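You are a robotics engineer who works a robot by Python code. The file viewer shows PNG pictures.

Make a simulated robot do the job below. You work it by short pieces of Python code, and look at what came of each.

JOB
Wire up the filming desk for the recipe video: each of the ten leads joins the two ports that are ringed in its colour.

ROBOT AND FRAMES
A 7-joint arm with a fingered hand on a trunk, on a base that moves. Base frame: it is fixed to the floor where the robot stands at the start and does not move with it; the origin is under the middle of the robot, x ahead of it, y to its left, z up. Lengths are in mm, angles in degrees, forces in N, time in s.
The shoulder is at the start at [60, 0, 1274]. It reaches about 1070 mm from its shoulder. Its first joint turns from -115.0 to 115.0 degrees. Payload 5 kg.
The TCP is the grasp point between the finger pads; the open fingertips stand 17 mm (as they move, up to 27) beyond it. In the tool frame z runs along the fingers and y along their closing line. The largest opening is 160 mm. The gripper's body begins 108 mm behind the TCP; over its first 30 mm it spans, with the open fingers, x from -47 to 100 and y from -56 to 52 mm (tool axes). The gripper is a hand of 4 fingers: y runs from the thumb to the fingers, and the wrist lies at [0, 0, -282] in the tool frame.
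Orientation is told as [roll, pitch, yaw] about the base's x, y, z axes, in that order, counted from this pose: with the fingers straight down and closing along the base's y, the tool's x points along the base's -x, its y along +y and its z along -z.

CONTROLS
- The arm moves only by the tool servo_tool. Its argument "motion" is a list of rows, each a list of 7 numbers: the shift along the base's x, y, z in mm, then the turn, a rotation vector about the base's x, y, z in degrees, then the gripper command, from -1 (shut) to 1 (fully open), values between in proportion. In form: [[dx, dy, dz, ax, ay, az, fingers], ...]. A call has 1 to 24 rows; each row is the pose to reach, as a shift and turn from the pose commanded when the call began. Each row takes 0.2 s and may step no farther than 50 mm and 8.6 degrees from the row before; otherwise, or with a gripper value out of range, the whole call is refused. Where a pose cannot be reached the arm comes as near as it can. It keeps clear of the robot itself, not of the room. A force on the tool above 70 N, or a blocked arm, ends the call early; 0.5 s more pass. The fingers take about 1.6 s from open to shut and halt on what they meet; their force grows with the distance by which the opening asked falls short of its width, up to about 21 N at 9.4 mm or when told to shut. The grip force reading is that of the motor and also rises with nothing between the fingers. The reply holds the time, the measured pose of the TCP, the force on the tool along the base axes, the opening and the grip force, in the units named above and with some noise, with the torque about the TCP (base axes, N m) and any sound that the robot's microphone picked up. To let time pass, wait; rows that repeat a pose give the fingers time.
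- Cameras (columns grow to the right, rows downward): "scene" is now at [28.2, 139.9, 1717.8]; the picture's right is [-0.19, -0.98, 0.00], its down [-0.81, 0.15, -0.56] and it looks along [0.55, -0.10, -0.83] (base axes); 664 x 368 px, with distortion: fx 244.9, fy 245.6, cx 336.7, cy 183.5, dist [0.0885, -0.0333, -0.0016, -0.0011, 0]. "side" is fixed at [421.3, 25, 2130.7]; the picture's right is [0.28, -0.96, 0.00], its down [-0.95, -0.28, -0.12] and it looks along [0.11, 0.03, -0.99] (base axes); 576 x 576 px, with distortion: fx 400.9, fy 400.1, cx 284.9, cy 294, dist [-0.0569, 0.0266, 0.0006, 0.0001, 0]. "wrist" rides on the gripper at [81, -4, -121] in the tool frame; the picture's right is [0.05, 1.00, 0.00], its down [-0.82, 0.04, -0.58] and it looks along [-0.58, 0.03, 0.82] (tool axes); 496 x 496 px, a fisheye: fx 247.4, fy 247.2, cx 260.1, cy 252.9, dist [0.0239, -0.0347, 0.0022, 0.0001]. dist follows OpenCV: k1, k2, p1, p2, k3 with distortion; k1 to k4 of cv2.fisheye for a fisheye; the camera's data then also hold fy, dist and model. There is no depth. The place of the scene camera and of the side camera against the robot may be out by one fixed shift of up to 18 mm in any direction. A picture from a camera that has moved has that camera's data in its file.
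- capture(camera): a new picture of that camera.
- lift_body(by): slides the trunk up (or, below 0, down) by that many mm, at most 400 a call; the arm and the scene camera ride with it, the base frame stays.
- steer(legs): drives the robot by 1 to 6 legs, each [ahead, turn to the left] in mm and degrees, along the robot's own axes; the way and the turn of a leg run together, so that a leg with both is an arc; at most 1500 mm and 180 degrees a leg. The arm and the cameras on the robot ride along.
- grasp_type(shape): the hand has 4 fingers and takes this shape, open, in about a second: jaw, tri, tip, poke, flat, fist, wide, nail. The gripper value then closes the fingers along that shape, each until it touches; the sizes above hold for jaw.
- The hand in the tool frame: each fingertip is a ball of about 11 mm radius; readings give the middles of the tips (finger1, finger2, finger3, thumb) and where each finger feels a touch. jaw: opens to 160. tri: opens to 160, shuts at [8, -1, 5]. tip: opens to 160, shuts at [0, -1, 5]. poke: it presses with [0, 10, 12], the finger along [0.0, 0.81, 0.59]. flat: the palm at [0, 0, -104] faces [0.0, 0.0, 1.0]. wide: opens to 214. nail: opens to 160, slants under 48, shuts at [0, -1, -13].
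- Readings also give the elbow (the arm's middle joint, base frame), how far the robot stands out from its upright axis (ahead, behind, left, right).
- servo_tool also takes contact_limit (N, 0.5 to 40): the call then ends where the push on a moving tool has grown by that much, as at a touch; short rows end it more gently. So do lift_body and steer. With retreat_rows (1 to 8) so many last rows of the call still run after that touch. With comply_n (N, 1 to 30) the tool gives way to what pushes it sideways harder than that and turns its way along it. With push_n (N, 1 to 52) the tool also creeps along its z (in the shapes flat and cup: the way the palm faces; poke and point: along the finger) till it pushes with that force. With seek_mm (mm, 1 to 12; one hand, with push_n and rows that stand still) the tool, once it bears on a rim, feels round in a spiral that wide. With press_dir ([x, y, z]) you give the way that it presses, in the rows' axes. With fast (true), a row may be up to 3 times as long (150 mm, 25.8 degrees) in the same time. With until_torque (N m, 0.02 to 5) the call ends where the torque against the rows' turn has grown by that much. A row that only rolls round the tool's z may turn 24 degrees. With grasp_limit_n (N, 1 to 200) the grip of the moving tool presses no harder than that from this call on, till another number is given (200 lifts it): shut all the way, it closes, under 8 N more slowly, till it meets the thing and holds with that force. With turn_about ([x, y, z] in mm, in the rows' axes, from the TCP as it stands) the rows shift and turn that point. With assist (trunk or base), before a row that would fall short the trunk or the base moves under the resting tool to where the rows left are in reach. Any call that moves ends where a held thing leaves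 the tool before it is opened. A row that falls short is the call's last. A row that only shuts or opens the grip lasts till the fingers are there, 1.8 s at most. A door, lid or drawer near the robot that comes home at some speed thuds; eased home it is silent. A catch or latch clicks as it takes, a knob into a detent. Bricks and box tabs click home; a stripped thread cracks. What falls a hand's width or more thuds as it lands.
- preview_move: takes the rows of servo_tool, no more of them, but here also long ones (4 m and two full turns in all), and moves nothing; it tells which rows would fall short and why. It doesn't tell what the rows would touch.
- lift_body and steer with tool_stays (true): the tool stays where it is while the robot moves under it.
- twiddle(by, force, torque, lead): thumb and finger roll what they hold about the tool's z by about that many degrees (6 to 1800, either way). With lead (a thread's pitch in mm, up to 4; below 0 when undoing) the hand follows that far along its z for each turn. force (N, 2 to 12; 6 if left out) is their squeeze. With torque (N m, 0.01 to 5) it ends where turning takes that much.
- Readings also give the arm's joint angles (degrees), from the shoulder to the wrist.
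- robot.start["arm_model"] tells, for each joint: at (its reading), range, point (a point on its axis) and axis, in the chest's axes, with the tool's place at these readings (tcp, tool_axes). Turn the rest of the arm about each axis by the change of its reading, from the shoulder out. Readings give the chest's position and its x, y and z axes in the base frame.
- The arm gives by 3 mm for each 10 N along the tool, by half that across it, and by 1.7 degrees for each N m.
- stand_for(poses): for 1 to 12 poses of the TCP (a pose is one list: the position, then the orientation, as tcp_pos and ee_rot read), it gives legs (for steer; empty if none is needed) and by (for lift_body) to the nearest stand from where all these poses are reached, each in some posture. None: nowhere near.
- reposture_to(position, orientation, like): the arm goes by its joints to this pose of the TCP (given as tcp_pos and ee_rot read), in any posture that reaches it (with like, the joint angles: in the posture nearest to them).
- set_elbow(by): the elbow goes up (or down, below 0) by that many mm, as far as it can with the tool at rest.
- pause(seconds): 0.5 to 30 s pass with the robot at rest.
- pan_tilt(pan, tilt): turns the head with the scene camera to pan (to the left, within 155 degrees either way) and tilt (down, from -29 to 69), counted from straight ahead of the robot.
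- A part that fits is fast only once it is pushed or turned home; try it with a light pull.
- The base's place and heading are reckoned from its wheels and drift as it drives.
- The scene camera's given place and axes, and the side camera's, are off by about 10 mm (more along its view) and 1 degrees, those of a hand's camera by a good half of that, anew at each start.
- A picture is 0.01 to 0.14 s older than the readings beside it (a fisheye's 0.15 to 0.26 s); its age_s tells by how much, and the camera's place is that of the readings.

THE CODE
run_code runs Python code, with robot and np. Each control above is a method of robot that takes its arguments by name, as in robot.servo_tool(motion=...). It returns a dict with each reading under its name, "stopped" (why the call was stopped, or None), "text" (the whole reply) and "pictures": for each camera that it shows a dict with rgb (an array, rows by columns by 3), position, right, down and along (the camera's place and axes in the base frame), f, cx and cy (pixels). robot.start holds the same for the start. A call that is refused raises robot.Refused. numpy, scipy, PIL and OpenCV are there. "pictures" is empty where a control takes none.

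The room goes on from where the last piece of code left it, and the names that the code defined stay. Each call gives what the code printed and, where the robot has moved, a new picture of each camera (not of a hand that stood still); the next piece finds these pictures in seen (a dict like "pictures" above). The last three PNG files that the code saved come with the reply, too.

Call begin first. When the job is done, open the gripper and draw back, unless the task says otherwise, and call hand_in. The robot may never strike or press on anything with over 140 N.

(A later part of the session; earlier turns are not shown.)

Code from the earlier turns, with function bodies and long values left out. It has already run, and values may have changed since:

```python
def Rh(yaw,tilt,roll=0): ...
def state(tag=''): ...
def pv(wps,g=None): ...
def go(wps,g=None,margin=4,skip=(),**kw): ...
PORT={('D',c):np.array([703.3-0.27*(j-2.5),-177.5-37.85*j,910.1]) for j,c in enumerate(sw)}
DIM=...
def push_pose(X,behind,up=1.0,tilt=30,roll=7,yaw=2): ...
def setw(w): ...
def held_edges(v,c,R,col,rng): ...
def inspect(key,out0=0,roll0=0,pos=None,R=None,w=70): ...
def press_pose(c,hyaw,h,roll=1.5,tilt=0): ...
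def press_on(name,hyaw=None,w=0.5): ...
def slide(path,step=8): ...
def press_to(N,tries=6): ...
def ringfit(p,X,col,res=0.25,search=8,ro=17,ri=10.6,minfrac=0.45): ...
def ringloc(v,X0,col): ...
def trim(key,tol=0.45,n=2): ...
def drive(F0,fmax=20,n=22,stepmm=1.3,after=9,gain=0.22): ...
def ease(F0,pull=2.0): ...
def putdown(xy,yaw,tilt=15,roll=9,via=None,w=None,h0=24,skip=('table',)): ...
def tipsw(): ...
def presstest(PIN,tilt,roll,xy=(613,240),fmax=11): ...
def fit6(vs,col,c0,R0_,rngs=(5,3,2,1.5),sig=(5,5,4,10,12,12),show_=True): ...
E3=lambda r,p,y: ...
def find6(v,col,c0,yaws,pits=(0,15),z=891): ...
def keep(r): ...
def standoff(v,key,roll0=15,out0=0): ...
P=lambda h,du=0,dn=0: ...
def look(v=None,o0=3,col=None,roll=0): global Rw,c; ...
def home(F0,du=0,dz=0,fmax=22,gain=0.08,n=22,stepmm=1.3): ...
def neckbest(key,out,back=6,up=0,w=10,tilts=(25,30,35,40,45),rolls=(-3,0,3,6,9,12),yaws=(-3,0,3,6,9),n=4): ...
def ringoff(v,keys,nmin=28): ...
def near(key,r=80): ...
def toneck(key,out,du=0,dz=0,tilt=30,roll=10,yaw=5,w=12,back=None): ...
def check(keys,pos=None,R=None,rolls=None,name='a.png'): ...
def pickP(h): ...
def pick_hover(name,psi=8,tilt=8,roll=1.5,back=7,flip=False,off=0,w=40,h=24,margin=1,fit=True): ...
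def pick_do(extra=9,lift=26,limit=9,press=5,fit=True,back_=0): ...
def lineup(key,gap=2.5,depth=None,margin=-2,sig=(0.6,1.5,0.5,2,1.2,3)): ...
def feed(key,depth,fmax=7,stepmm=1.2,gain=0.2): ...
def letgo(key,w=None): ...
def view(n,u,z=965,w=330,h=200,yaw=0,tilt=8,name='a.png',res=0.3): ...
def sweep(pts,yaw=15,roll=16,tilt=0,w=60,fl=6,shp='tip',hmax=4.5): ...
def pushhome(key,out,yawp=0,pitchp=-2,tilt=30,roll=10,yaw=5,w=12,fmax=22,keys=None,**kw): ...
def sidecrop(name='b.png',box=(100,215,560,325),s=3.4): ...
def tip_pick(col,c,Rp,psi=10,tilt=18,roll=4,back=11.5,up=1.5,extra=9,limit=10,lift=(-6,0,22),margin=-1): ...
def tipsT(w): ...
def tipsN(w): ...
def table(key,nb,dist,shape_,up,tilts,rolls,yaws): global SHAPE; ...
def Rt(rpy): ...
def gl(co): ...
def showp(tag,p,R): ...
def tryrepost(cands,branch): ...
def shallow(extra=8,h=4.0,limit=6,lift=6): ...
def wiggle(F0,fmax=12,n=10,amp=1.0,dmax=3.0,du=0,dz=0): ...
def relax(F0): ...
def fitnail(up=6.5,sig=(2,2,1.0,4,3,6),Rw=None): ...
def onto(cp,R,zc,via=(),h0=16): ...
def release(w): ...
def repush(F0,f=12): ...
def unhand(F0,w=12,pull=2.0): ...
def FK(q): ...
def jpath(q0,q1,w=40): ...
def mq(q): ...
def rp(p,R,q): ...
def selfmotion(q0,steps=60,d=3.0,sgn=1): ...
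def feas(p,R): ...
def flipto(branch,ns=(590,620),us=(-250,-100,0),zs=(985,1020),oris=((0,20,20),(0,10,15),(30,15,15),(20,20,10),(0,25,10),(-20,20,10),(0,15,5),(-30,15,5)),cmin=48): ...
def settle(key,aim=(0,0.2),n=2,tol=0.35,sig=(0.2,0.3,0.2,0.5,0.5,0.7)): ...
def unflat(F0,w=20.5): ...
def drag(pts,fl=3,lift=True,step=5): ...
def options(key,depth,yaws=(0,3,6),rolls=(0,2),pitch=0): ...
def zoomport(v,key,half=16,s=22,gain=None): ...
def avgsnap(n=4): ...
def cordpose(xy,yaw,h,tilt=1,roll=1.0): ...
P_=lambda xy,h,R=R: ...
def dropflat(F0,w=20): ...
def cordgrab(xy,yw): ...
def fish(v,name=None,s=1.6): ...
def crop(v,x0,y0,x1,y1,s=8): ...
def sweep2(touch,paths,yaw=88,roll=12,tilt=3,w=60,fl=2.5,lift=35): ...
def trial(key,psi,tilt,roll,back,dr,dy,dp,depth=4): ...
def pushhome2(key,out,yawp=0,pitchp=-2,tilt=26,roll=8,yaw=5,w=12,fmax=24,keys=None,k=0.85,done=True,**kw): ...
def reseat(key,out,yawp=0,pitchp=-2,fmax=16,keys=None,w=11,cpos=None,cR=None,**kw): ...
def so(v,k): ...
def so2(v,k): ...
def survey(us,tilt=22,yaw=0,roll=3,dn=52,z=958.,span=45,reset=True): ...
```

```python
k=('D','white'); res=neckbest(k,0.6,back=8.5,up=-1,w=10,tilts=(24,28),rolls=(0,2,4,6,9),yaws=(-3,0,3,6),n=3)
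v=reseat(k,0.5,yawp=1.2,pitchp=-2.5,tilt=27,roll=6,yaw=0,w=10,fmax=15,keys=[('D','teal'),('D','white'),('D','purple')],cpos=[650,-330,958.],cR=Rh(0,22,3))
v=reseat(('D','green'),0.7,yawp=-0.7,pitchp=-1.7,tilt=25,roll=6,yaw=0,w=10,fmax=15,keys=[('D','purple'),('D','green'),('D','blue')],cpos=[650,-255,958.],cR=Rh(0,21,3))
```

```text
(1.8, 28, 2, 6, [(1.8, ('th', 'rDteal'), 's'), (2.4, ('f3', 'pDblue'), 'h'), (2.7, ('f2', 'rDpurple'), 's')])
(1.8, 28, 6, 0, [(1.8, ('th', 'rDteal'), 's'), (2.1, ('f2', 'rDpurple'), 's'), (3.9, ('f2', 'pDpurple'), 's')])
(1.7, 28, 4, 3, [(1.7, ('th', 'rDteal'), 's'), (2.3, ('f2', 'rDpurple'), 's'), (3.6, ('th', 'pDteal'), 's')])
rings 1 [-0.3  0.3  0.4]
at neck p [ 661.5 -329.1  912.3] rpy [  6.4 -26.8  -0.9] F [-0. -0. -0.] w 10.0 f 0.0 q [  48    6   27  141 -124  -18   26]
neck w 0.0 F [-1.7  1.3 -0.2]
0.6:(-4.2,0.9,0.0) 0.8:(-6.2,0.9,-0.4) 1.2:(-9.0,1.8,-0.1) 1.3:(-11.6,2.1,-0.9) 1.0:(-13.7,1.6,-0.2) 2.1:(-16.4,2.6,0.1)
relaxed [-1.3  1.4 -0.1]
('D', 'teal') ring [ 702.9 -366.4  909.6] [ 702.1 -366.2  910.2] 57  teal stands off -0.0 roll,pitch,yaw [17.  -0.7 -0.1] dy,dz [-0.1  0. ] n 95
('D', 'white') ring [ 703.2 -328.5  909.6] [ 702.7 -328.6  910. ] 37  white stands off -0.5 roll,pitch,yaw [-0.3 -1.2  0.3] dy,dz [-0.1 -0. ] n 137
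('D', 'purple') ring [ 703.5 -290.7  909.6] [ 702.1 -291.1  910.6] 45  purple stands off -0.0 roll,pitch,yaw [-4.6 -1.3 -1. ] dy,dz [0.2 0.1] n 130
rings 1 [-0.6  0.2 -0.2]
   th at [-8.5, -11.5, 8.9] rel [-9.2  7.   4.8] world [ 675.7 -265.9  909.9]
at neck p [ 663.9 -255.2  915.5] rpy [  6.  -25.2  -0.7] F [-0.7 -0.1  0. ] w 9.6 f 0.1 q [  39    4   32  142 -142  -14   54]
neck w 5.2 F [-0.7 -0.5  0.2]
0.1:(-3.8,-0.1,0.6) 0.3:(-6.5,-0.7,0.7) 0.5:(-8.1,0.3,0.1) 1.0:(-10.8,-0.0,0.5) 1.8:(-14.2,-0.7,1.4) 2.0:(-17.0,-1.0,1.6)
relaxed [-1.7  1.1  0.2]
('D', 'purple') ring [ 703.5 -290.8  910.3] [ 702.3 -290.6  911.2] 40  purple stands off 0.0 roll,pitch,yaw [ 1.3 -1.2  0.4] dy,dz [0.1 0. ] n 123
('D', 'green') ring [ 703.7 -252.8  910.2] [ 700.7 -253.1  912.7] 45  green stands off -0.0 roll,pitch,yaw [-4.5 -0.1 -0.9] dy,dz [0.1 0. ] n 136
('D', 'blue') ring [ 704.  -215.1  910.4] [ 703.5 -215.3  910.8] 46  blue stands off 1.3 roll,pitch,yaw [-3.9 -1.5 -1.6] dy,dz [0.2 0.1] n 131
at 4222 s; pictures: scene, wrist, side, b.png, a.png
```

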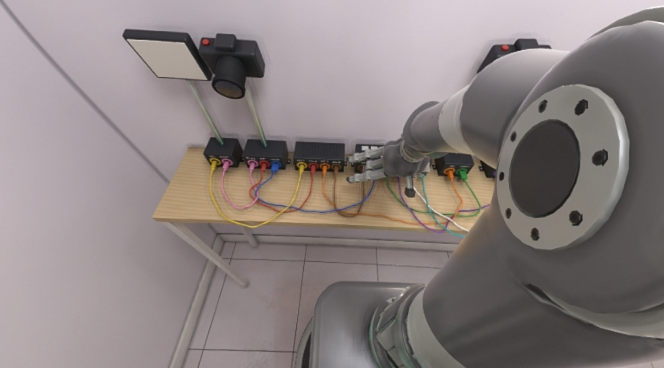

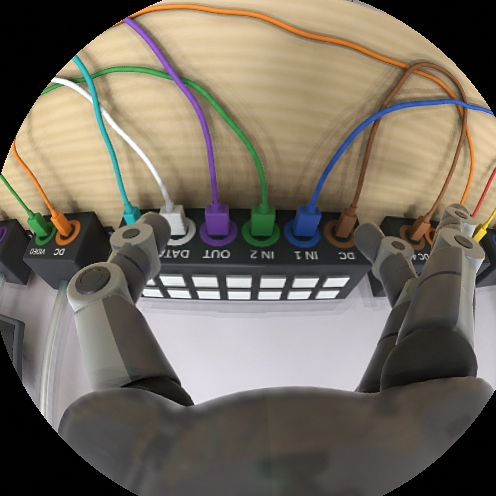

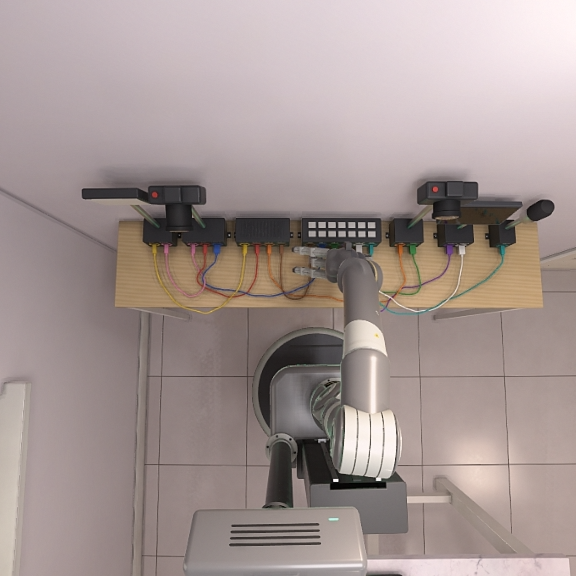

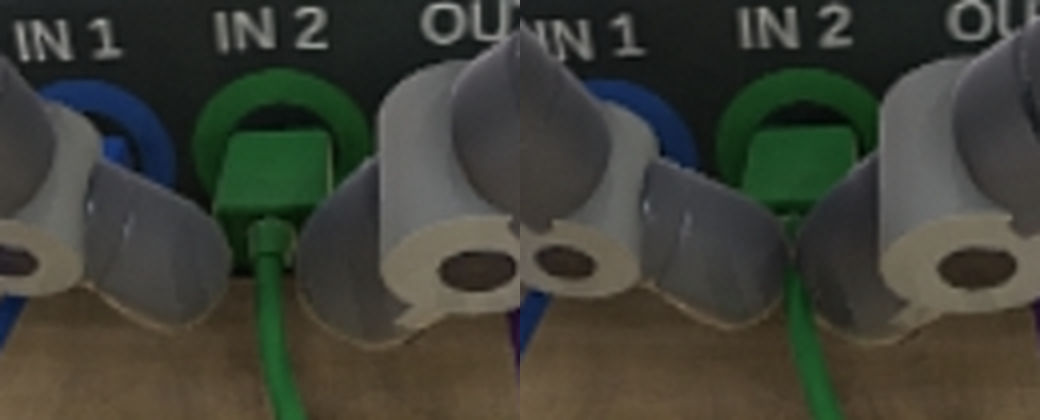

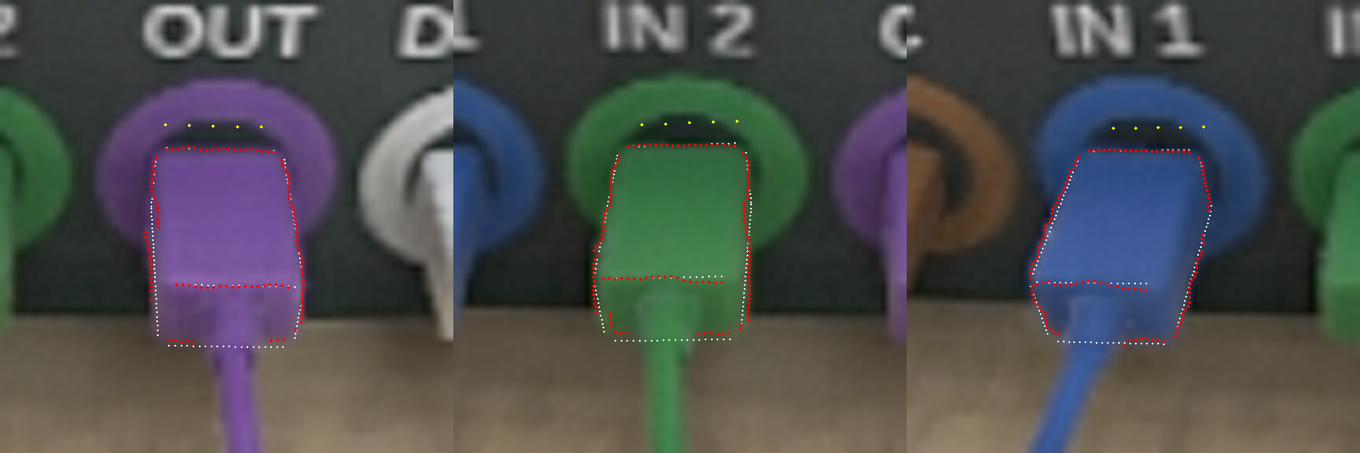

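```python
k=('D','blue')
p,R=push_pose(PORT[k],37,up=-1,tilt=25,roll=6,yaw=0); print(pv([(p+[-8,0,30],R),(p,R),(p+[8,0,0],R)]),feas(p,R),feas(p+[-8,0,30],R))
v=reseat(k,0.9,yawp=-1.6,pitchp=-1.4,tilt=25,roll=6,yaw=0,w=10,fmax=15,keys=[('D','green'),('D','blue'),('D','brown')],cpos=[651,-217,958.],cR=Rh(0,20,3)); state()
```

```text
(4, 'every row is in reach') {1: np.float64(4.4732942513759895), -1: np.float64(4.442596501030721)} {1: np.float64(4.632218055973965), -1: np.float64(4.6090850272408375)}
rings 2 [-0.4  0.   0.4]
at neck p [ 662.3 -214.5  912.5] rpy [  6.1 -24.8  -0.7] F [-0.3  0.2  0.1] w 10.2 f 0.1 q [  42    4   42  143 -159  -11   75]
neck w 2.4 F [-0.6 -0.6  0.5]
0.3:(-5.2,-1.3,0.1) 0.9:(-6.7,-1.0,0.1) 1.4:(-8.3,-1.3,-0.1) 1.8:(-11.0,-2.1,0.1) 2.2:(-14.0,-2.9,0.9) 2.3:(-15.6,-2.9,0.6)
relaxed [-1.2  0.3  0.6]
('D', 'green') ring [ 703.7 -252.7  910.9] [ 702.8 -252.5  911.6] 41  green stands off 0.1 roll,pitch,yaw [ 0.  -0.3 -0.6] dy,dz [-0.1 -0. ] n 132
('D', 'blue') ring [ 704.  -215.   911.1] [ 703.4 -215.1  911.6] 41  blue stands off 0.7 roll,pitch,yaw [-6.2  0.3 -1.2] dy,dz [0.1 0. ] n 132
('D', 'brown') ring [ 704.3 -177.2  911.2] [ 704.6 -177.1  910.9] 57  brown stands off 0.9 roll,pitch,yaw [ 6.7 -1.2  0.1] dy,dz [-0.1 -0. ] n 105
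 p [ 651.5 -216.7  957.2] rpy [  2.9 -20.1   0.2] F [-0.1  0.  -0.4] w 119.0 f 0.1 q [  37   -4   37  138 -162  -29   89]
at 4252 s; pictures: scene, wrist, side, b.png, a.png
```

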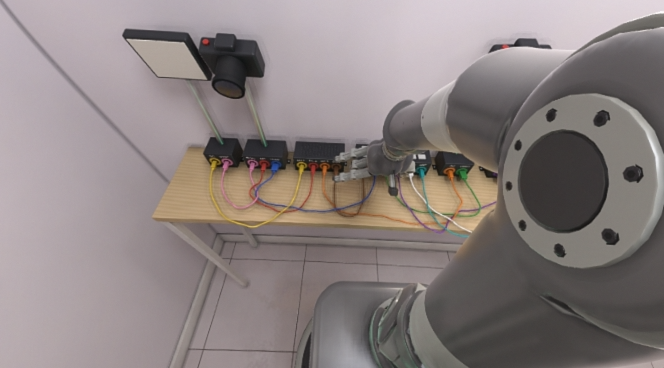

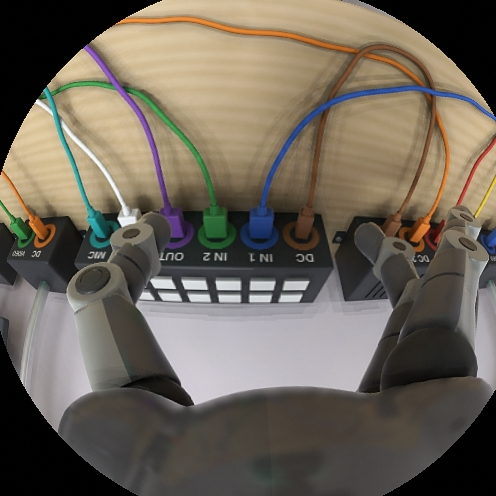

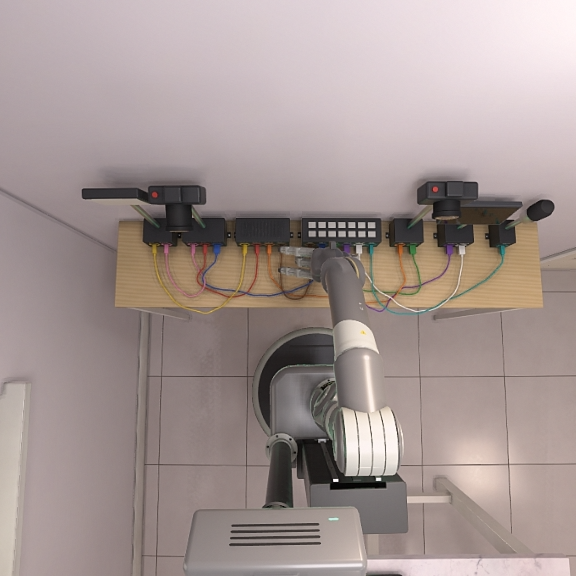

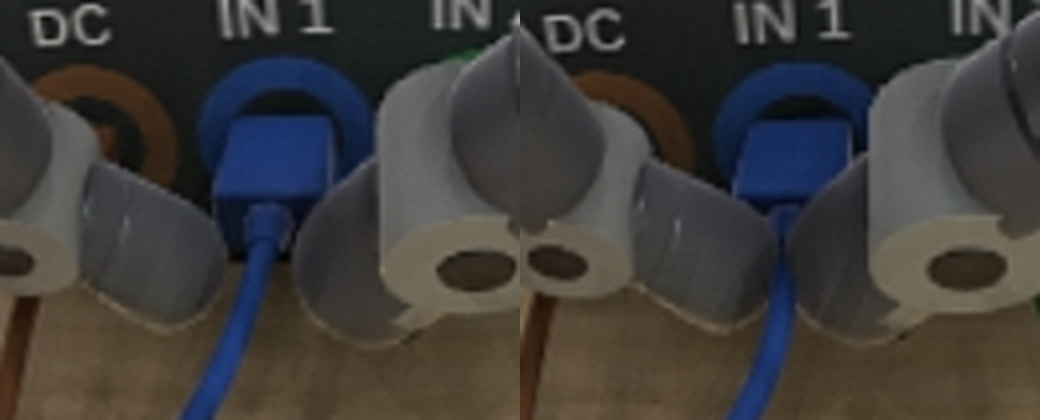

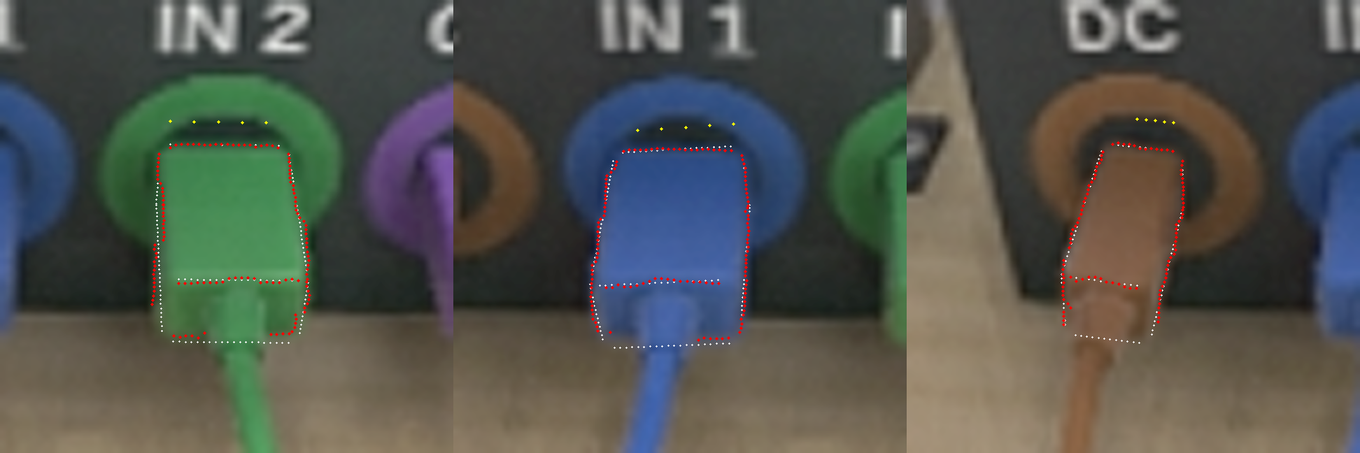

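```python
survey([-235,-270,-310,-345],tilt=21)
go([(np.array([635,-400,965.]),Rh(0,26,3))],margin=1); setw(40)
k=('F','white'); res=neckbest(k,0.5,back=8.5,up=-1,w=11,tilts=(30,35,40),rolls=(6,9,12),yaws=(0,3,6),n=3)
go([(np.array([635,-650,962.]),Rh(3,32,8))],margin=1)
v=reseat(k,0.5,yawp=2.6,pitchp=-3.5,tilt=35,roll=11,yaw=4,w=11,fmax=15,keys=[('F','purple'),('F','white')],cpos=[648,-632,958.],cR=Rh(0,27,2))
```

```text
('D', 'teal') median [-0.1 12.9 -0.6 -0.  -0.4  0.1 -0.2] new [-0.1] old [-0.2]
('D', 'white') median [-0.4 -0.1 -1.7  0.2  0.7 -0.  -0.2] new [0.0, -0.8] old [0.1, -0.6]
('D', 'purple') median [ 0.3  0.  -0.5 -0.5 -0.2  0.2  0. ] new [0.5, 0.0] old [0.2, -0.1]
('D', 'green') median [ 0.3 -1.9  0.2 -0.3 -0.9  0.3 -0.2] new [-0.1, 0.6] old [-0.6, 0.3]
('D', 'blue') median [ 0.3 -3.5  0.1 -0.3 -0.   0.2  0.1] new [0.3] old [0.1]
(6.9, 40, 12, 6, [(6.9, ('f2', 'rFpurple'), 's'), (7.1, ('f2', 'pFpurple'), 's'), (10.5, ('f2', 'pFpurple'), 'h')])
(6.6, 35, 12, 6, [(6.6, ('f2', 'rFpurple'), 's'), (7.0, ('f2', 'pFpurple'), 's'), (10.0, ('f2', 'pFpurple'), 'h')])
(6.3, 30, 12, 6, [(6.3, ('f2', 'rFpurple'), 's'), (6.9, ('f2', 'pFpurple'), 's'), (9.5, ('f2', 'pFpurple'), 'h')])
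rings 2 [-0.3  0.3  0.2]
   th at [-6.3, -10.7, 9.8] rel [-6.   7.2  5.7] world [ 674.3 -659.1  905.4]
at neck p [ 661.8 -651.1  911.4] rpy [ 11.2 -35.2   3.5] F [-0.8 -0.9  0.3] w 10.6 f 0.1 q [  66   33    7  103 -119  -57    6]
neck w 5.5 F [-1.8 -1.7  0.7]
0.1:(-5.7,-2.4,0.7) 0.3:(-7.8,-2.2,-0.1) 0.4:(-9.9,-2.1,0.3) -0.5:(-12.2,-2.0,0.8) -0.3:(-14.1,-2.7,0.8) -0.2:(-15.6,-2.6,0.5)
relaxed [-0.6 -2.1 -1.1]
('F', 'purple') ring [ 701.1 -612.7  909.9] [ 699.3 -613.   911.1] 45  purple stands off 0.3 roll,pitch,yaw [-5.3 -0.5 -0.7] dy,dz [0.1 0.1] n 134
('F', 'white') ring [ 700.8 -650.5  909.8] [ 699.5 -650.4  910.7] 37  white stands off 0.8 roll,pitch,yaw [ 0.6 -1.2  0.5] dy,dz [-0.2 -0. ] n 136
at 4293 s; pictures: scene, wrist, side, b.png, a.png
```

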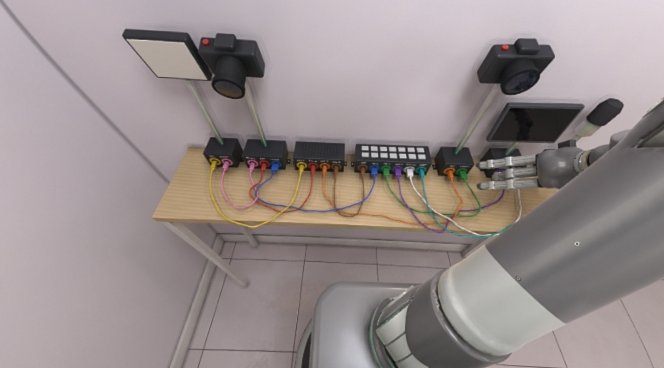

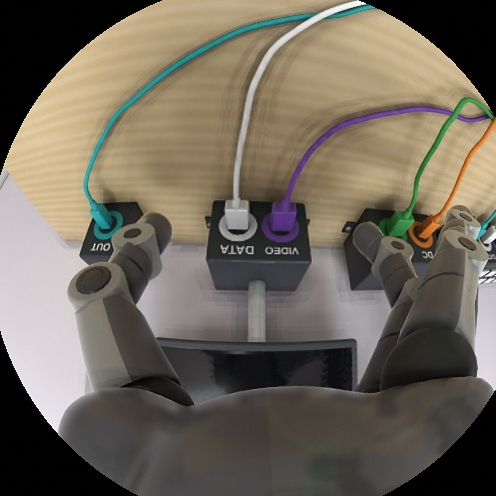

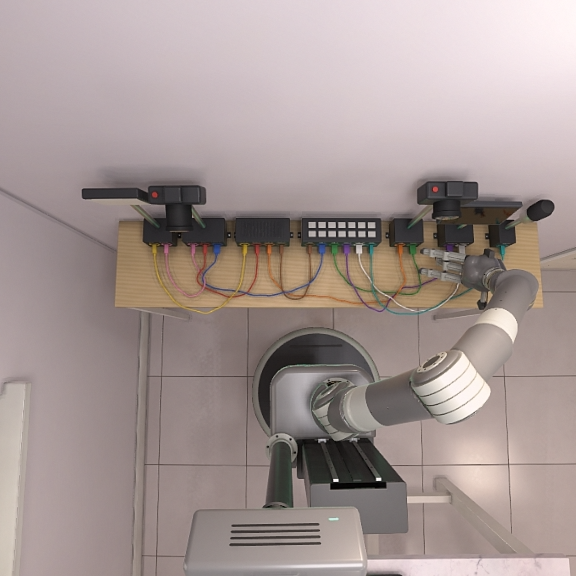

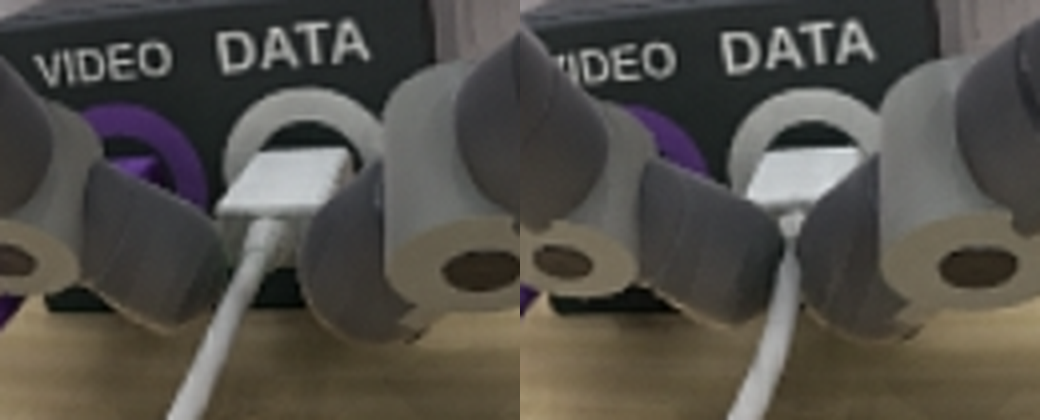

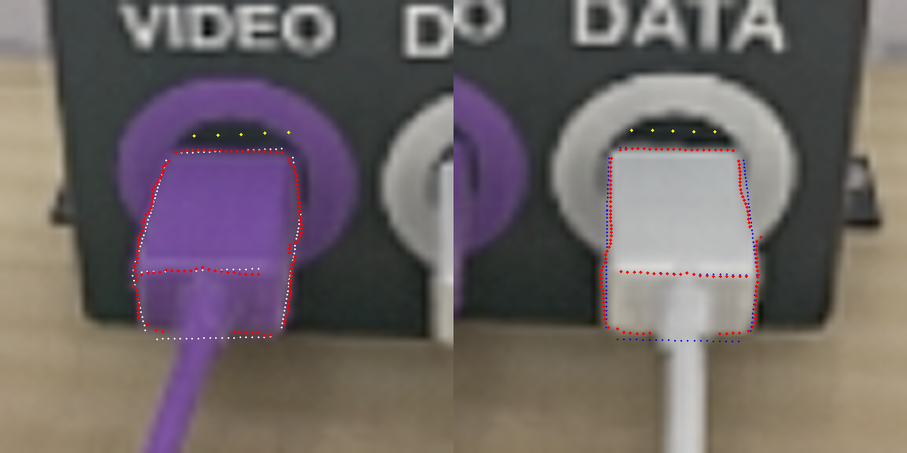

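```python
survey([-665,-652,-640,-625,-612],tilt=27,roll=2,dn=54)
survey([-655,-635],tilt=25,roll=2,dn=52,z=955,reset=False)
survey([-500,-485,-470,-455],tilt=27,roll=2,dn=54)
```

```text
('F', 'white') median [ 0.1  1.5 -2.5  1.4  0.9 -0.1  0.3] new [0.0, 0.3, 0.1, 0.0, 0.4] old [0.3, 0.4, 0.2, 0.3, 0.6]
('F', 'purple') median [ 0.2 -4.2 -0.8 -0.6 -0.1  0.2  0.1] new [0.7, 0.2, 0.2, 0.0] old [0.5, 0.1, 0.1, -0.0]
('F', 'white') median [ 0.2  1.5 -2.5  1.4  1.  -0.1  0.3] new [0.0, 0.3, 0.1, 0.0, 0.4, 0.5, 0.2] old [0.3, 0.4, 0.2, 0.3, 0.6, 0.7, 0.3]
('F', 'purple') median [ 0.3 -4.2 -0.6 -0.6 -0.2  0.2  0.2] new [0.7, 0.2, 0.2, 0.0, 0.6, 0.4] old [0.5, 0.1, 0.1, -0.0, 0.4, 0.3]
('E', 'green') median [ 1.  -0.3 -0.6  3.2 -0.4  0.2  0.7] new [1.1, 1.0, 0.8, 1.0] old [0.8, 0.6, 0.6, 0.8]
('E', 'orange') median [ 0.  12.9 -0.5 -1.5 -0.2  0.1  0. ] new [-0.1, 0.1, 0.3, -0.5] old [0.0, 0.1, 0.2, -0.4]
at 4315 s; pictures: scene, wrist, side
```

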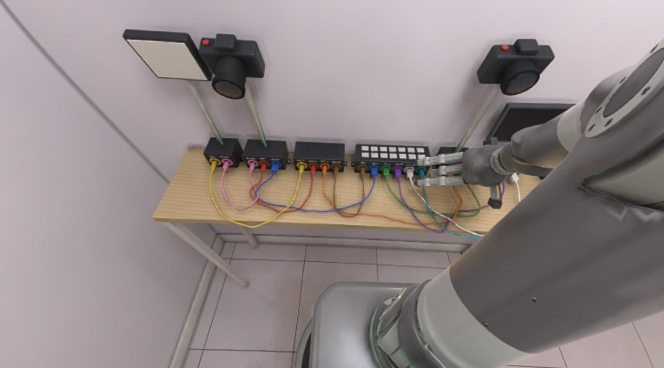

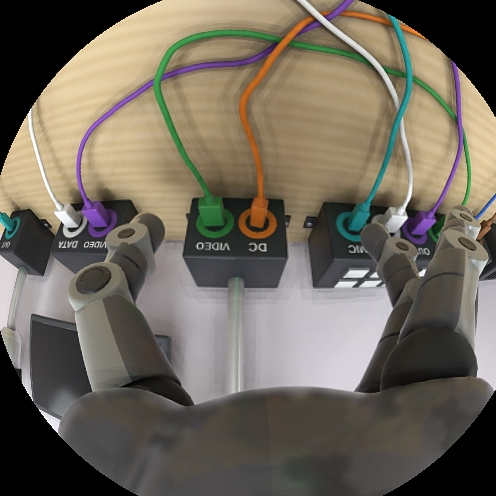

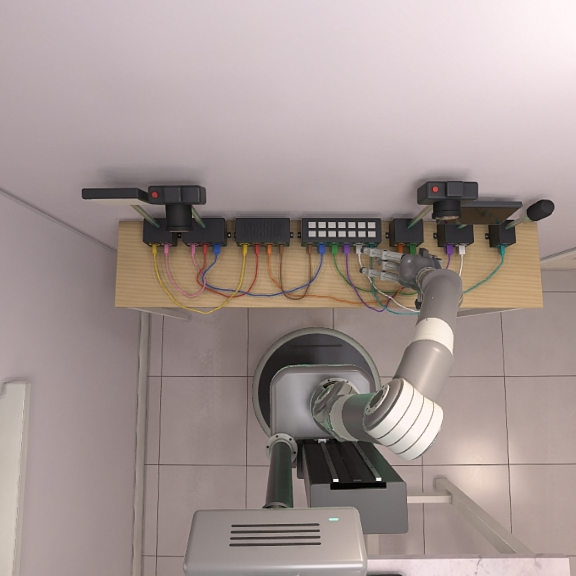

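```python
setw(40)
go([(np.array([635,-500,962.]),Rh(3,32,8))],margin=1)
v=reseat(('E','green'),0.6,yawp=3.3,pitchp=-0.6,tilt=35,roll=8,yaw=1,fmax=17,k=1.6,keys=[('E','orange'),('E','green')],cpos=[648,-478,958.],cR=Rh(0,27,2))
survey([-500,-485,-470],tilt=27,roll=2,dn=54)
```

```text
rings 2 [-0.1 -0.9  1. ]
at neck p [ 660.  -497.6  913.6] rpy [  8.  -35.3   0.7] F [-0.2 -0.2  0. ] w 8.9 f 0.1 q [  56   17    8  130 -106  -38   -7]
neck w 5.5 F [-0.4  2.   0.3]
-0.3:(-3.8,1.7,0.4) -0.2:(-6.8,1.0,0.8) -0.0:(-9.0,0.7,0.4) 0.4:(-11.0,0.4,0.0) 0.6:(-13.7,0.3,0.5) 0.7:(-18.2,0.4,0.2)
relaxed [-0.2 -1.2  1.7]
('E', 'orange') ring [ 702.2 -457.8  910.8] [ 701.4 -458.   911.3] 58  orange stands off 0.1 roll,pitch,yaw [18.1 -1.3 -1. ] dy,dz [0.5 0.2] n 111
('E', 'green') ring [ 702.  -495.6  910.6] [ 701.1 -495.6  911.3] 41  green stands off 0.7 roll,pitch,yaw [ 4.9 -1.2  1.3] dy,dz [0.3 0. ] n 130
('E', 'green') median [ 1.   3.2 -2.   0.3 -0.3  0.1  1.1] new [1.0, 0.3, 1.2] old [1.6, 0.3, 1.1]
('E', 'orange') median [-0.1 13.3 -1.  -1.4 -0.1  0.1  0. ] new [-0.2, 0.0, -0.1] old [-0.0, -0.0, 0.0]
at 4352 s; pictures: scene, wrist, side, b.png, a.png
```

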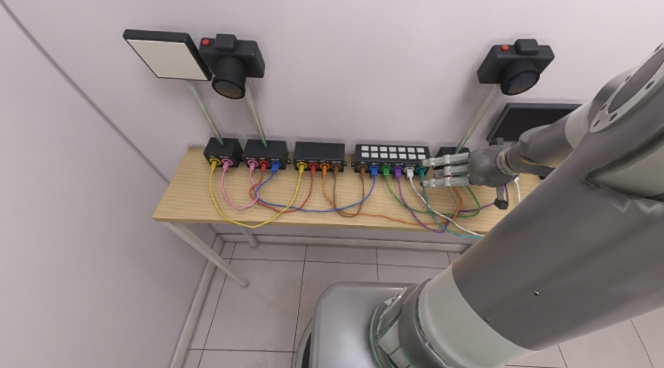

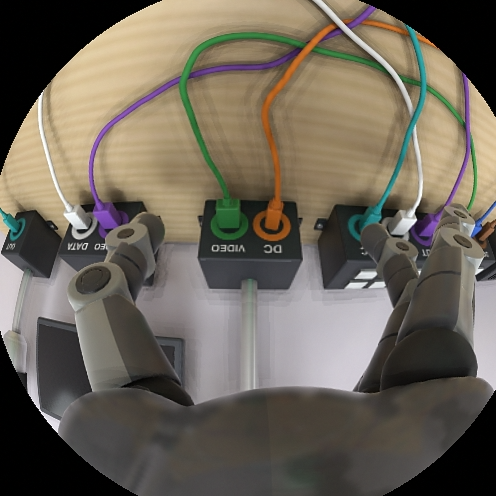

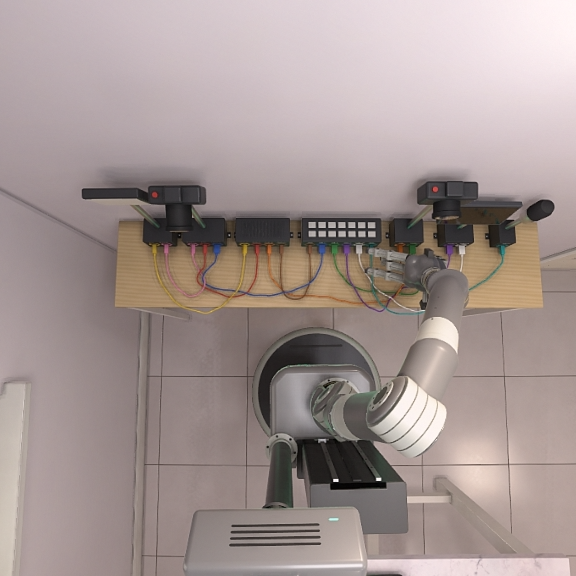

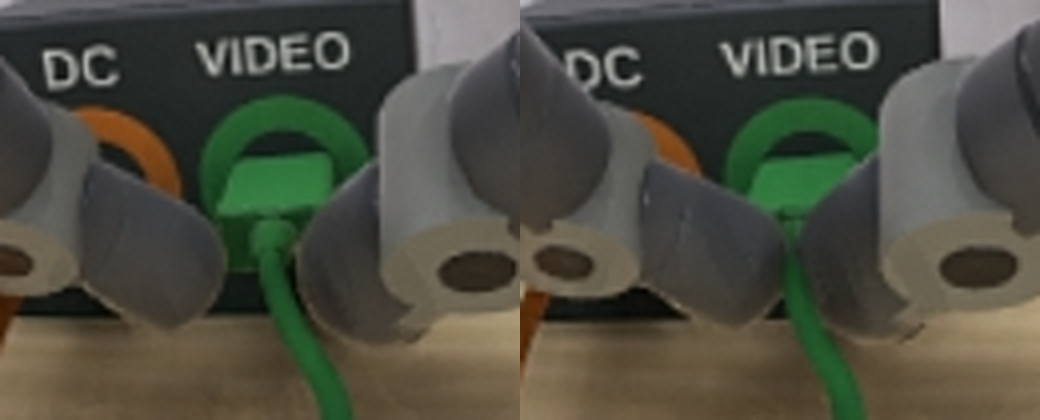

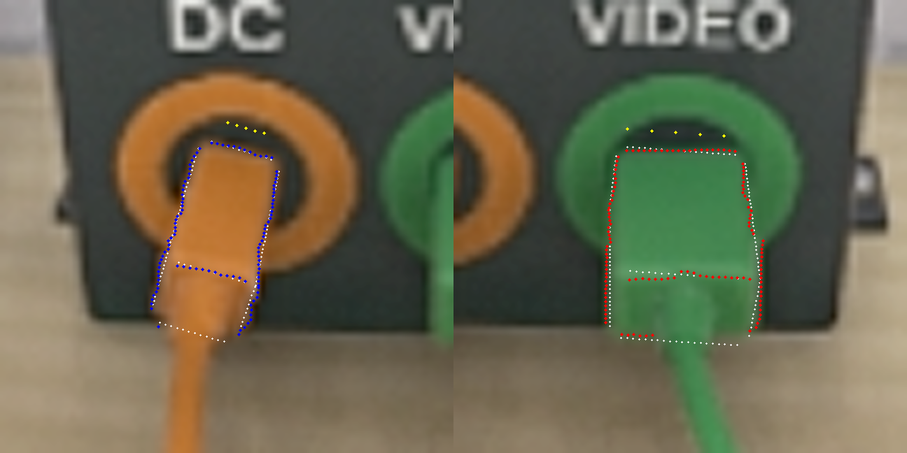

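```python
setw(40)
wps=[(np.array([605,-400,995.]),Rh(0,22,12)),(np.array([605,-250,995.]),Rh(0,20,20)),(np.array([605,-100,995.]),Rh(0,20,20))]
print(pv(wps),[feas(*w) for w in wps])
go(wps,margin=4); state('mid')
print(flipto(1)); state('flipped')
```

```text
(11, 'every row is in reach') [{1: np.float64(5.650951937787738), -1: np.float64(13.945304851767844)}, {1: np.float64(6.869629913831204), -1: np.float64(6.8578572445725285)}, {1: np.float64(4.742858807000971), -1: np.float64(4.729431864467756)}]
mid p [607.5 -98.2 996.4] rpy [ 19.8 -20.2   0. ] F [ 0.6 -0.6  0.2] w 39.7 f 0.2 q [  26  -13   32  142 -124  -40   69]
14 candidates
repost p [ 591.5 -100.1  983.6] rpy [  5.  -15.2  -0.2] F [ 0.1  0.1 -0. ] w 39.7 f 0.1 q [-44  -9 -20 138 -19  40 -71]
ok (147, 0, (59.9, 'th', 'D'), array([ 590., -100.,  985.]), (0, 15, 5))
True
flipped p [ 591.5 -100.1  983.6] rpy [  5.  -15.2  -0.2] F [ 0.1  0.1 -0. ] w 39.7 f 0.1 q [-44  -9 -20 138 -19  40 -71]
at 4363 s; pictures: scene, wrist, side
```

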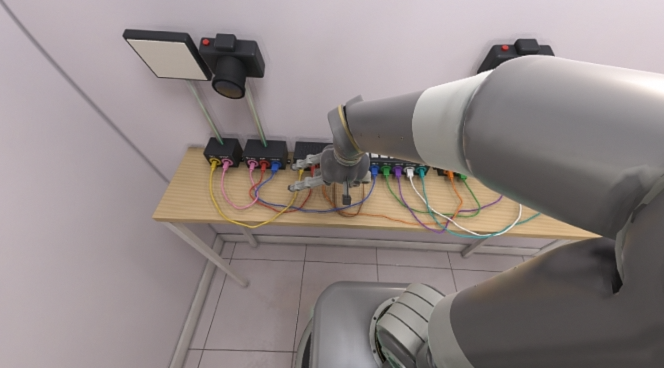

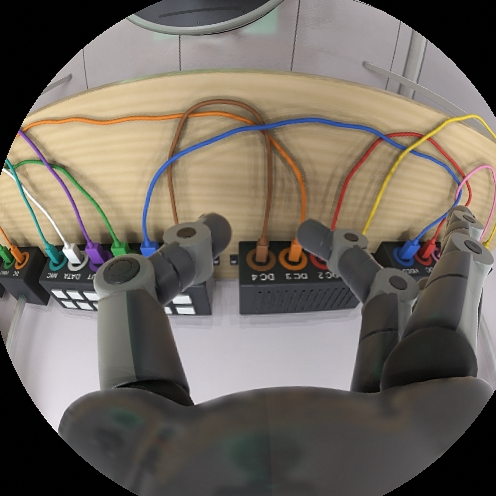

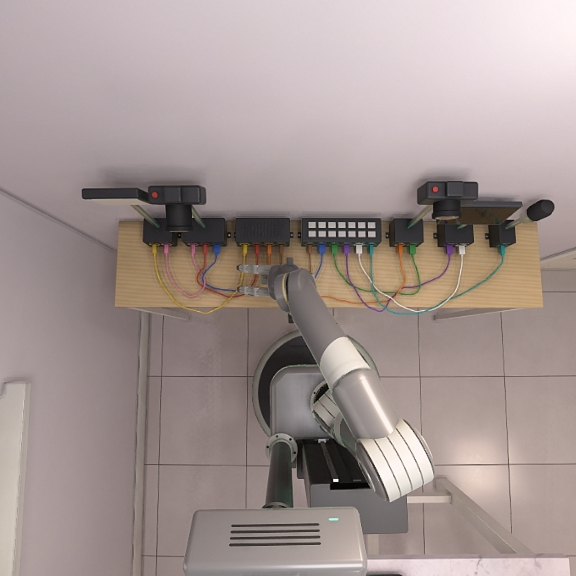

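```python
survey([-190,-170],tilt=21)
survey([-100,-80,-60,-40,-20,0,20,35],tilt=21)
survey([100,120,140,160,180,195],tilt=26)
survey([260,280,300,315],tilt=26); state()
```

```text
('D', 'blue') median [ 0.7 -1.2  1.4 -0.8 -0.6  0.3  0.4] new [0.7] old [0.4]
('D', 'brown') median [ 0.9  8.8 -1.7 -0.4 -0.5  0.1  0.8] new [1.1, 0.7] old [0.9, 0.6]
('C', 'brown') median [ 0.5 15.5 -1.1  0.1  0.2 -0.   0.7] new [0.5, 0.5, 0.7] old [0.7, 0.7, 0.9]
('C', 'orange') median [ 1.  16.  -1.3 -0.9 -0.   0.1  1.2] new [1.1, 1.0, 0.9, 1.2] old [1.2, 1.1, 1.1, 1.2]
('C', 'red') median [ 0.7 17.3 -2.6  1.3  0.1  0.1  0.8] new [0.8, 0.7, 1.1, 0.7] old [0.8, 0.7, 1.1, 0.9]
('C', 'yellow') median [ 0.1 33.2 -2.7 -1.3  0.8 -0.   0.2] new [0.0, 0.1, 0.2] old [0.2, 0.2, 0.3]
('B', 'blue') median [ 0.7 -1.8 -0.1 -3.2 -0.3  0.2  0.6] new [1.3, 0.7, 0.7] old [1.2, 0.5, 0.6]
('B', 'red') median [ 1.2 12.5 -2.5 -0.8 -0.1 -0.   1.2] new [1.3, 1.2, 1.1, 1.2] old [1.0, 1.3, 1.2, 1.4]
('B', 'pink') median [-0.2 34.5 -0.9  0.4 -0.4  0.1 -0.2] new [-0.2, -0.1, -0.2] old [-0.3, -0.2, -0.2]
('A', 'pink') median [ 0.2  8.6 -0.7  0.5 -0.8  0.2  0. ] new [0.4, 0.2, 0.2] old [-0.2, -0.0, 0.2]
('A', 'yellow') median [ 0.4  8.6 -2.1  1.6 -0.4  0.1  0.2] new [0.2, 0.4, 0.5] old [0.2, 0.2, 0.5]
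 p [656.6 315.1 958.2] rpy [  2.9 -25.9   0. ] F [0.6 0.2 0.1] w 128.6 f 0.1 q [-72  37 -17  84 -29  52 -35]
at 4404 s; pictures: scene, wrist, side
```

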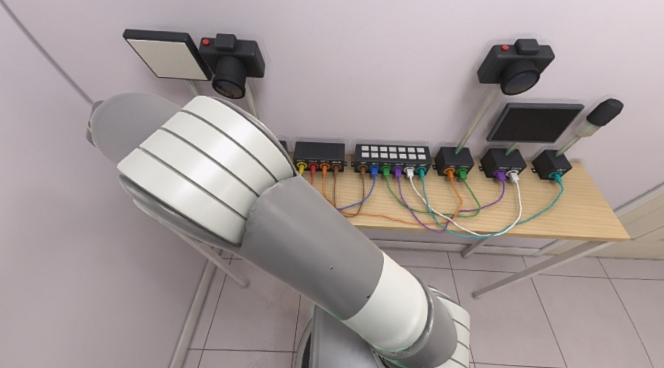

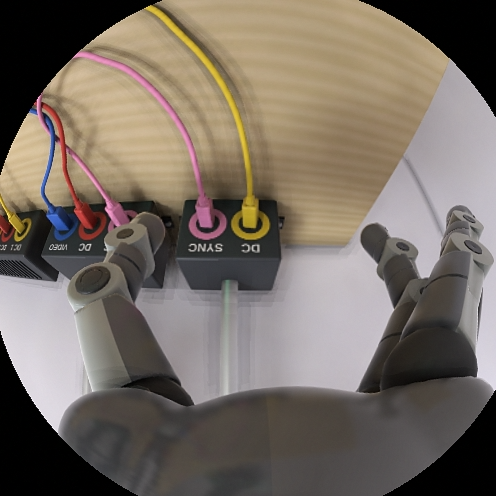

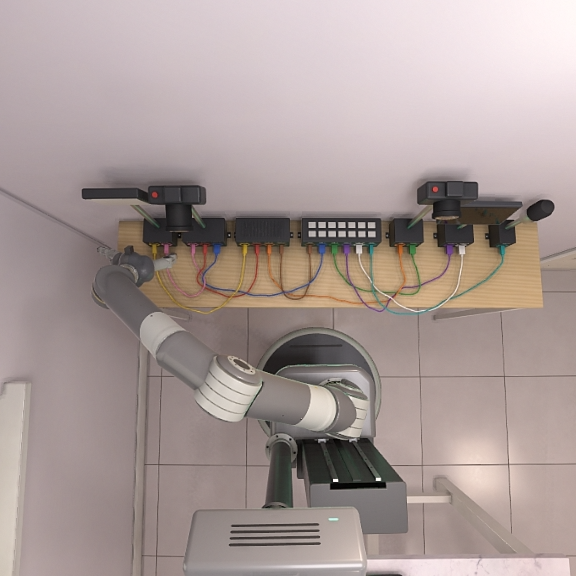

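```python
go([(np.array([630,200,965.]),Rh(0,26,3))],margin=1); setw(40)
for k in [('D','brown'),('C','brown'),('C','orange'),('C','red'),('B','blue'),('B','red')]:
    print(k); res=neckbest(k,0.8,back=8.5 if DIM[k[1]][1]>15 else 6.5,up=-1,w=10,tilts=(24,28,32,36,40),rolls=(2,4,6,9,12),yaws=(-3,0,3,6),n=0); m=0
    for r_ in res:
        f_=feas(*push_pose(PORT[k],36,up=-1,tilt=r_[1],roll=r_[2],yaw=r_[3])).get(1,-9)
        if f_>2.5: print('  ',r_,round(f_)); m+=1
        if m>=3: break
```

```text
('D', 'brown')
   (1.3, 28, 4, 0, [(1.3, ('th', 'pDblue'), 's'), (1.7, ('th', 'rDblue'), 's'), (1.9, ('f3', 'C'), 'h')]) 3
   (0.8, 28, 2, 3, [(0.8, ('th', 'pDblue'), 's'), (1.2, ('f3', 'pCbrown'), 'h'), (1.7, ('th', 'rDblue'), 's')]) 3
   (0.8, 28, 6, 0, [(0.8, ('th', 'pDblue'), 's'), (1.1, ('th', 'rDblue'), 's'), (2.8, ('th', 'pDblue'), 'h')]) 3
('C', 'brown')
   (5.7, 28, 12, 6, [(5.7, ('f2', 'rCorange'), 's'), (7.7, ('f2', 'pCorange'), 's'), (8.9, ('f2', 'rCorange'), 'h')]) 5
   (5.4, 24, 12, 6, [(5.4, ('f2', 'rCorange'), 's'), (7.3, ('f2', 'pCorange'), 's'), (8.6, ('f2', 'rCorange'), 'h')]) 8
   (4.7, 28, 12, 3, [(4.7, ('f2', 'rCorange'), 's'), (6.7, ('f2', 'pCorange'), 's'), (8.1, ('f2', 'rCorange'), 'h')]) 5
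('C', 'orange')
   (1.5, 28, 2, 6, [(1.5, ('th', 'rCbrown'), 's'), (1.7, ('f2', 'rCred'), 's'), (1.8, ('th', 'pCbrown'), 's')]) 10
   (1.4, 24, 2, 6, [(1.4, ('f2', 'rCred'), 's'), (1.5, ('th', 'pCbrown'), 's'), (1.5, ('th', 'rCbrown'), 's')]) 13
   (1.4, 32, 2, 6, [(1.4, ('th', 'rCbrown'), 's'), (1.9, ('f2', 'rCred'), 's'), (2.2, ('th', 'pCbrown'), 's')]) 7
('C', 'red')
   (1.6, 40, 6, 0, [(1.6, ('th', 'rCorange'), 's'), (1.8, ('f2', 'rCyellow'), 's'), (3.8, ('th', 'pCorange'), 's')]) 5
   (1.5, 28, 2, 6, [(1.5, ('th', 'rCorange'), 's'), (1.7, ('f2', 'rCyellow'), 's'), (1.8, ('th', 'pCorange'), 's')]) 13
   (1.5, 40, 9, -3, [(1.5, ('th', 'rCorange'), 's'), (2.0, ('f2', 'rCyellow'), 's'), (4.1, ('th', 'pCorange'), 's')]) 4
('B', 'blue')
   (7.1, 40, 12, 6, [(7.1, ('f2', 'rBred'), 's'), (8.3, ('f2', 'pBred'), 's'), (10.5, ('f2', 'rBred'), 'h')]) 14
   (6.9, 36, 12, 6, [(6.9, ('f2', 'rBred'), 's'), (8.3, ('f2', 'pBred'), 's'), (10.2, ('f2', 'rBred'), 'h')]) 16
   (6.6, 32, 12, 6, [(6.6, ('f2', 'rBred'), 's'), (8.2, ('f2', 'pBred'), 's'), (9.9, ('f2', 'rBred'), 'h')]) 19
('B', 'red')
   (1.3, 40, 6, 0, [(1.3, ('th', 'rBblue'), 's'), (1.4, ('th', 'pBblue'), 's'), (1.6, ('f2', 'rBpink'), 's')]) 25
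   (1.2, 36, 6, 0, [(1.2, ('th', 'pBblue'), 's'), (1.2, ('th', 'rBblue'), 's'), (1.5, ('f2', 'rBpink'), 's')]) 27
   (1.2, 40, 2, 3, [(1.2, ('f2', 'rBpink'), 's'), (1.4, ('th', 'pBblue'), 's'), (1.8, ('th', 'rBblue'), 's')]) 26
at 4408 s; pictures: scene, wrist, side
```

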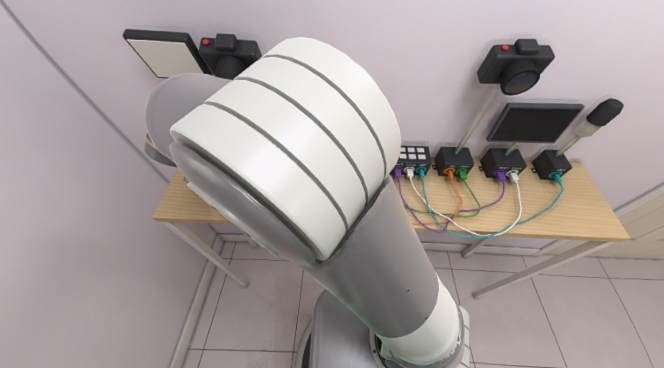

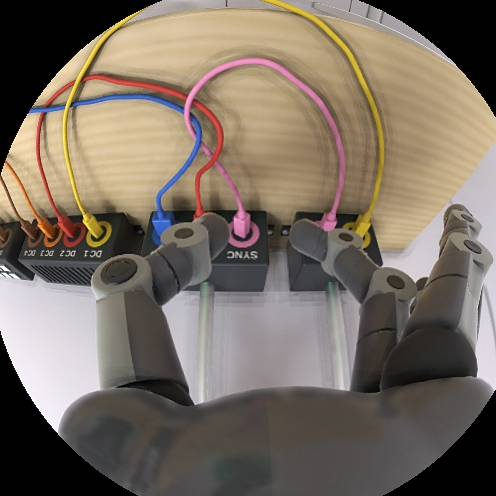

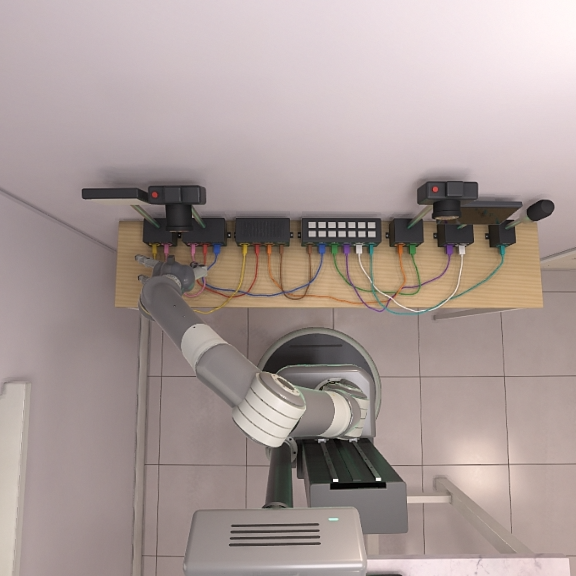

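```python
go([(np.array([635,50,965.]),Rh(0,24,3)),(np.array([640,-175,962.]),Rh(0,22,4))],margin=1)
k=('D','brown'); p,R=push_pose(PORT[k],35,up=-1,tilt=27,roll=4,yaw=0); print(pv([(p+[-8,0,30],R),(p,R),(p+[8,0,0],R)]))
v=reseat(k,0.8,yawp=-0.8,pitchp=-1.6,tilt=27,roll=4,yaw=0,w=10,fmax=14,keys=[('D','blue'),('D','brown')],cpos=[652,-197,958.],cR=Rh(0,20,3)); state()
```

```text
(3, 'every row is in reach')
rings 1 [-0.2  0.4 -0.2]
   th at [-4.9, -8.0, 7.5] rel [-5.2  9.6  4.1] world [ 674.1 -181.5  909.3]
at neck p [ 666.  -174.1  914.2] rpy [  3.9 -27.   -0.4] F [-0.2 -0.3  0.1] w 9.7 f 0.1 q [ -46    4  -38  143   16    7 -101]
neck w 1.7 F [ 0.3 -1.   0. ]
0.2:(-1.6,-0.4,0.2) -0.5:(-6.0,-0.8,0.1) -0.1:(-9.5,-1.3,0.0) 0.1:(-12.4,-0.5,0.8) -1.1:(-12.9,0.3,1.3) -0.8:(-16.8,-0.3,2.1)
relaxed [-0.4 -0.2 -0.2]
('D', 'blue') ring [ 704.  -214.9  910.8] [ 702.9 -214.9  911.8] 41  blue stands off 0.3 roll,pitch,yaw [-9.   0.1 -2.2] dy,dz [-0.4  0.1] n 134
('D', 'brown') ring [ 704.3 -176.8  910.9] [ 703.4 -177.   911.6] 58  brown stands off 0.2 roll,pitch,yaw [ 3.8  0.5 -0.7] dy,dz [-0.1 -0. ] n 109
 p [ 649.4 -197.   958.8] rpy [  3.5 -20.3  -0.4] F [-0.1 -0.3  0.1] w 118.4 f 0.1 q [-61  -5 -55 139 -14  28 -85]
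at 4438 s; pictures: scene, wrist, side, b.png, a.png
```

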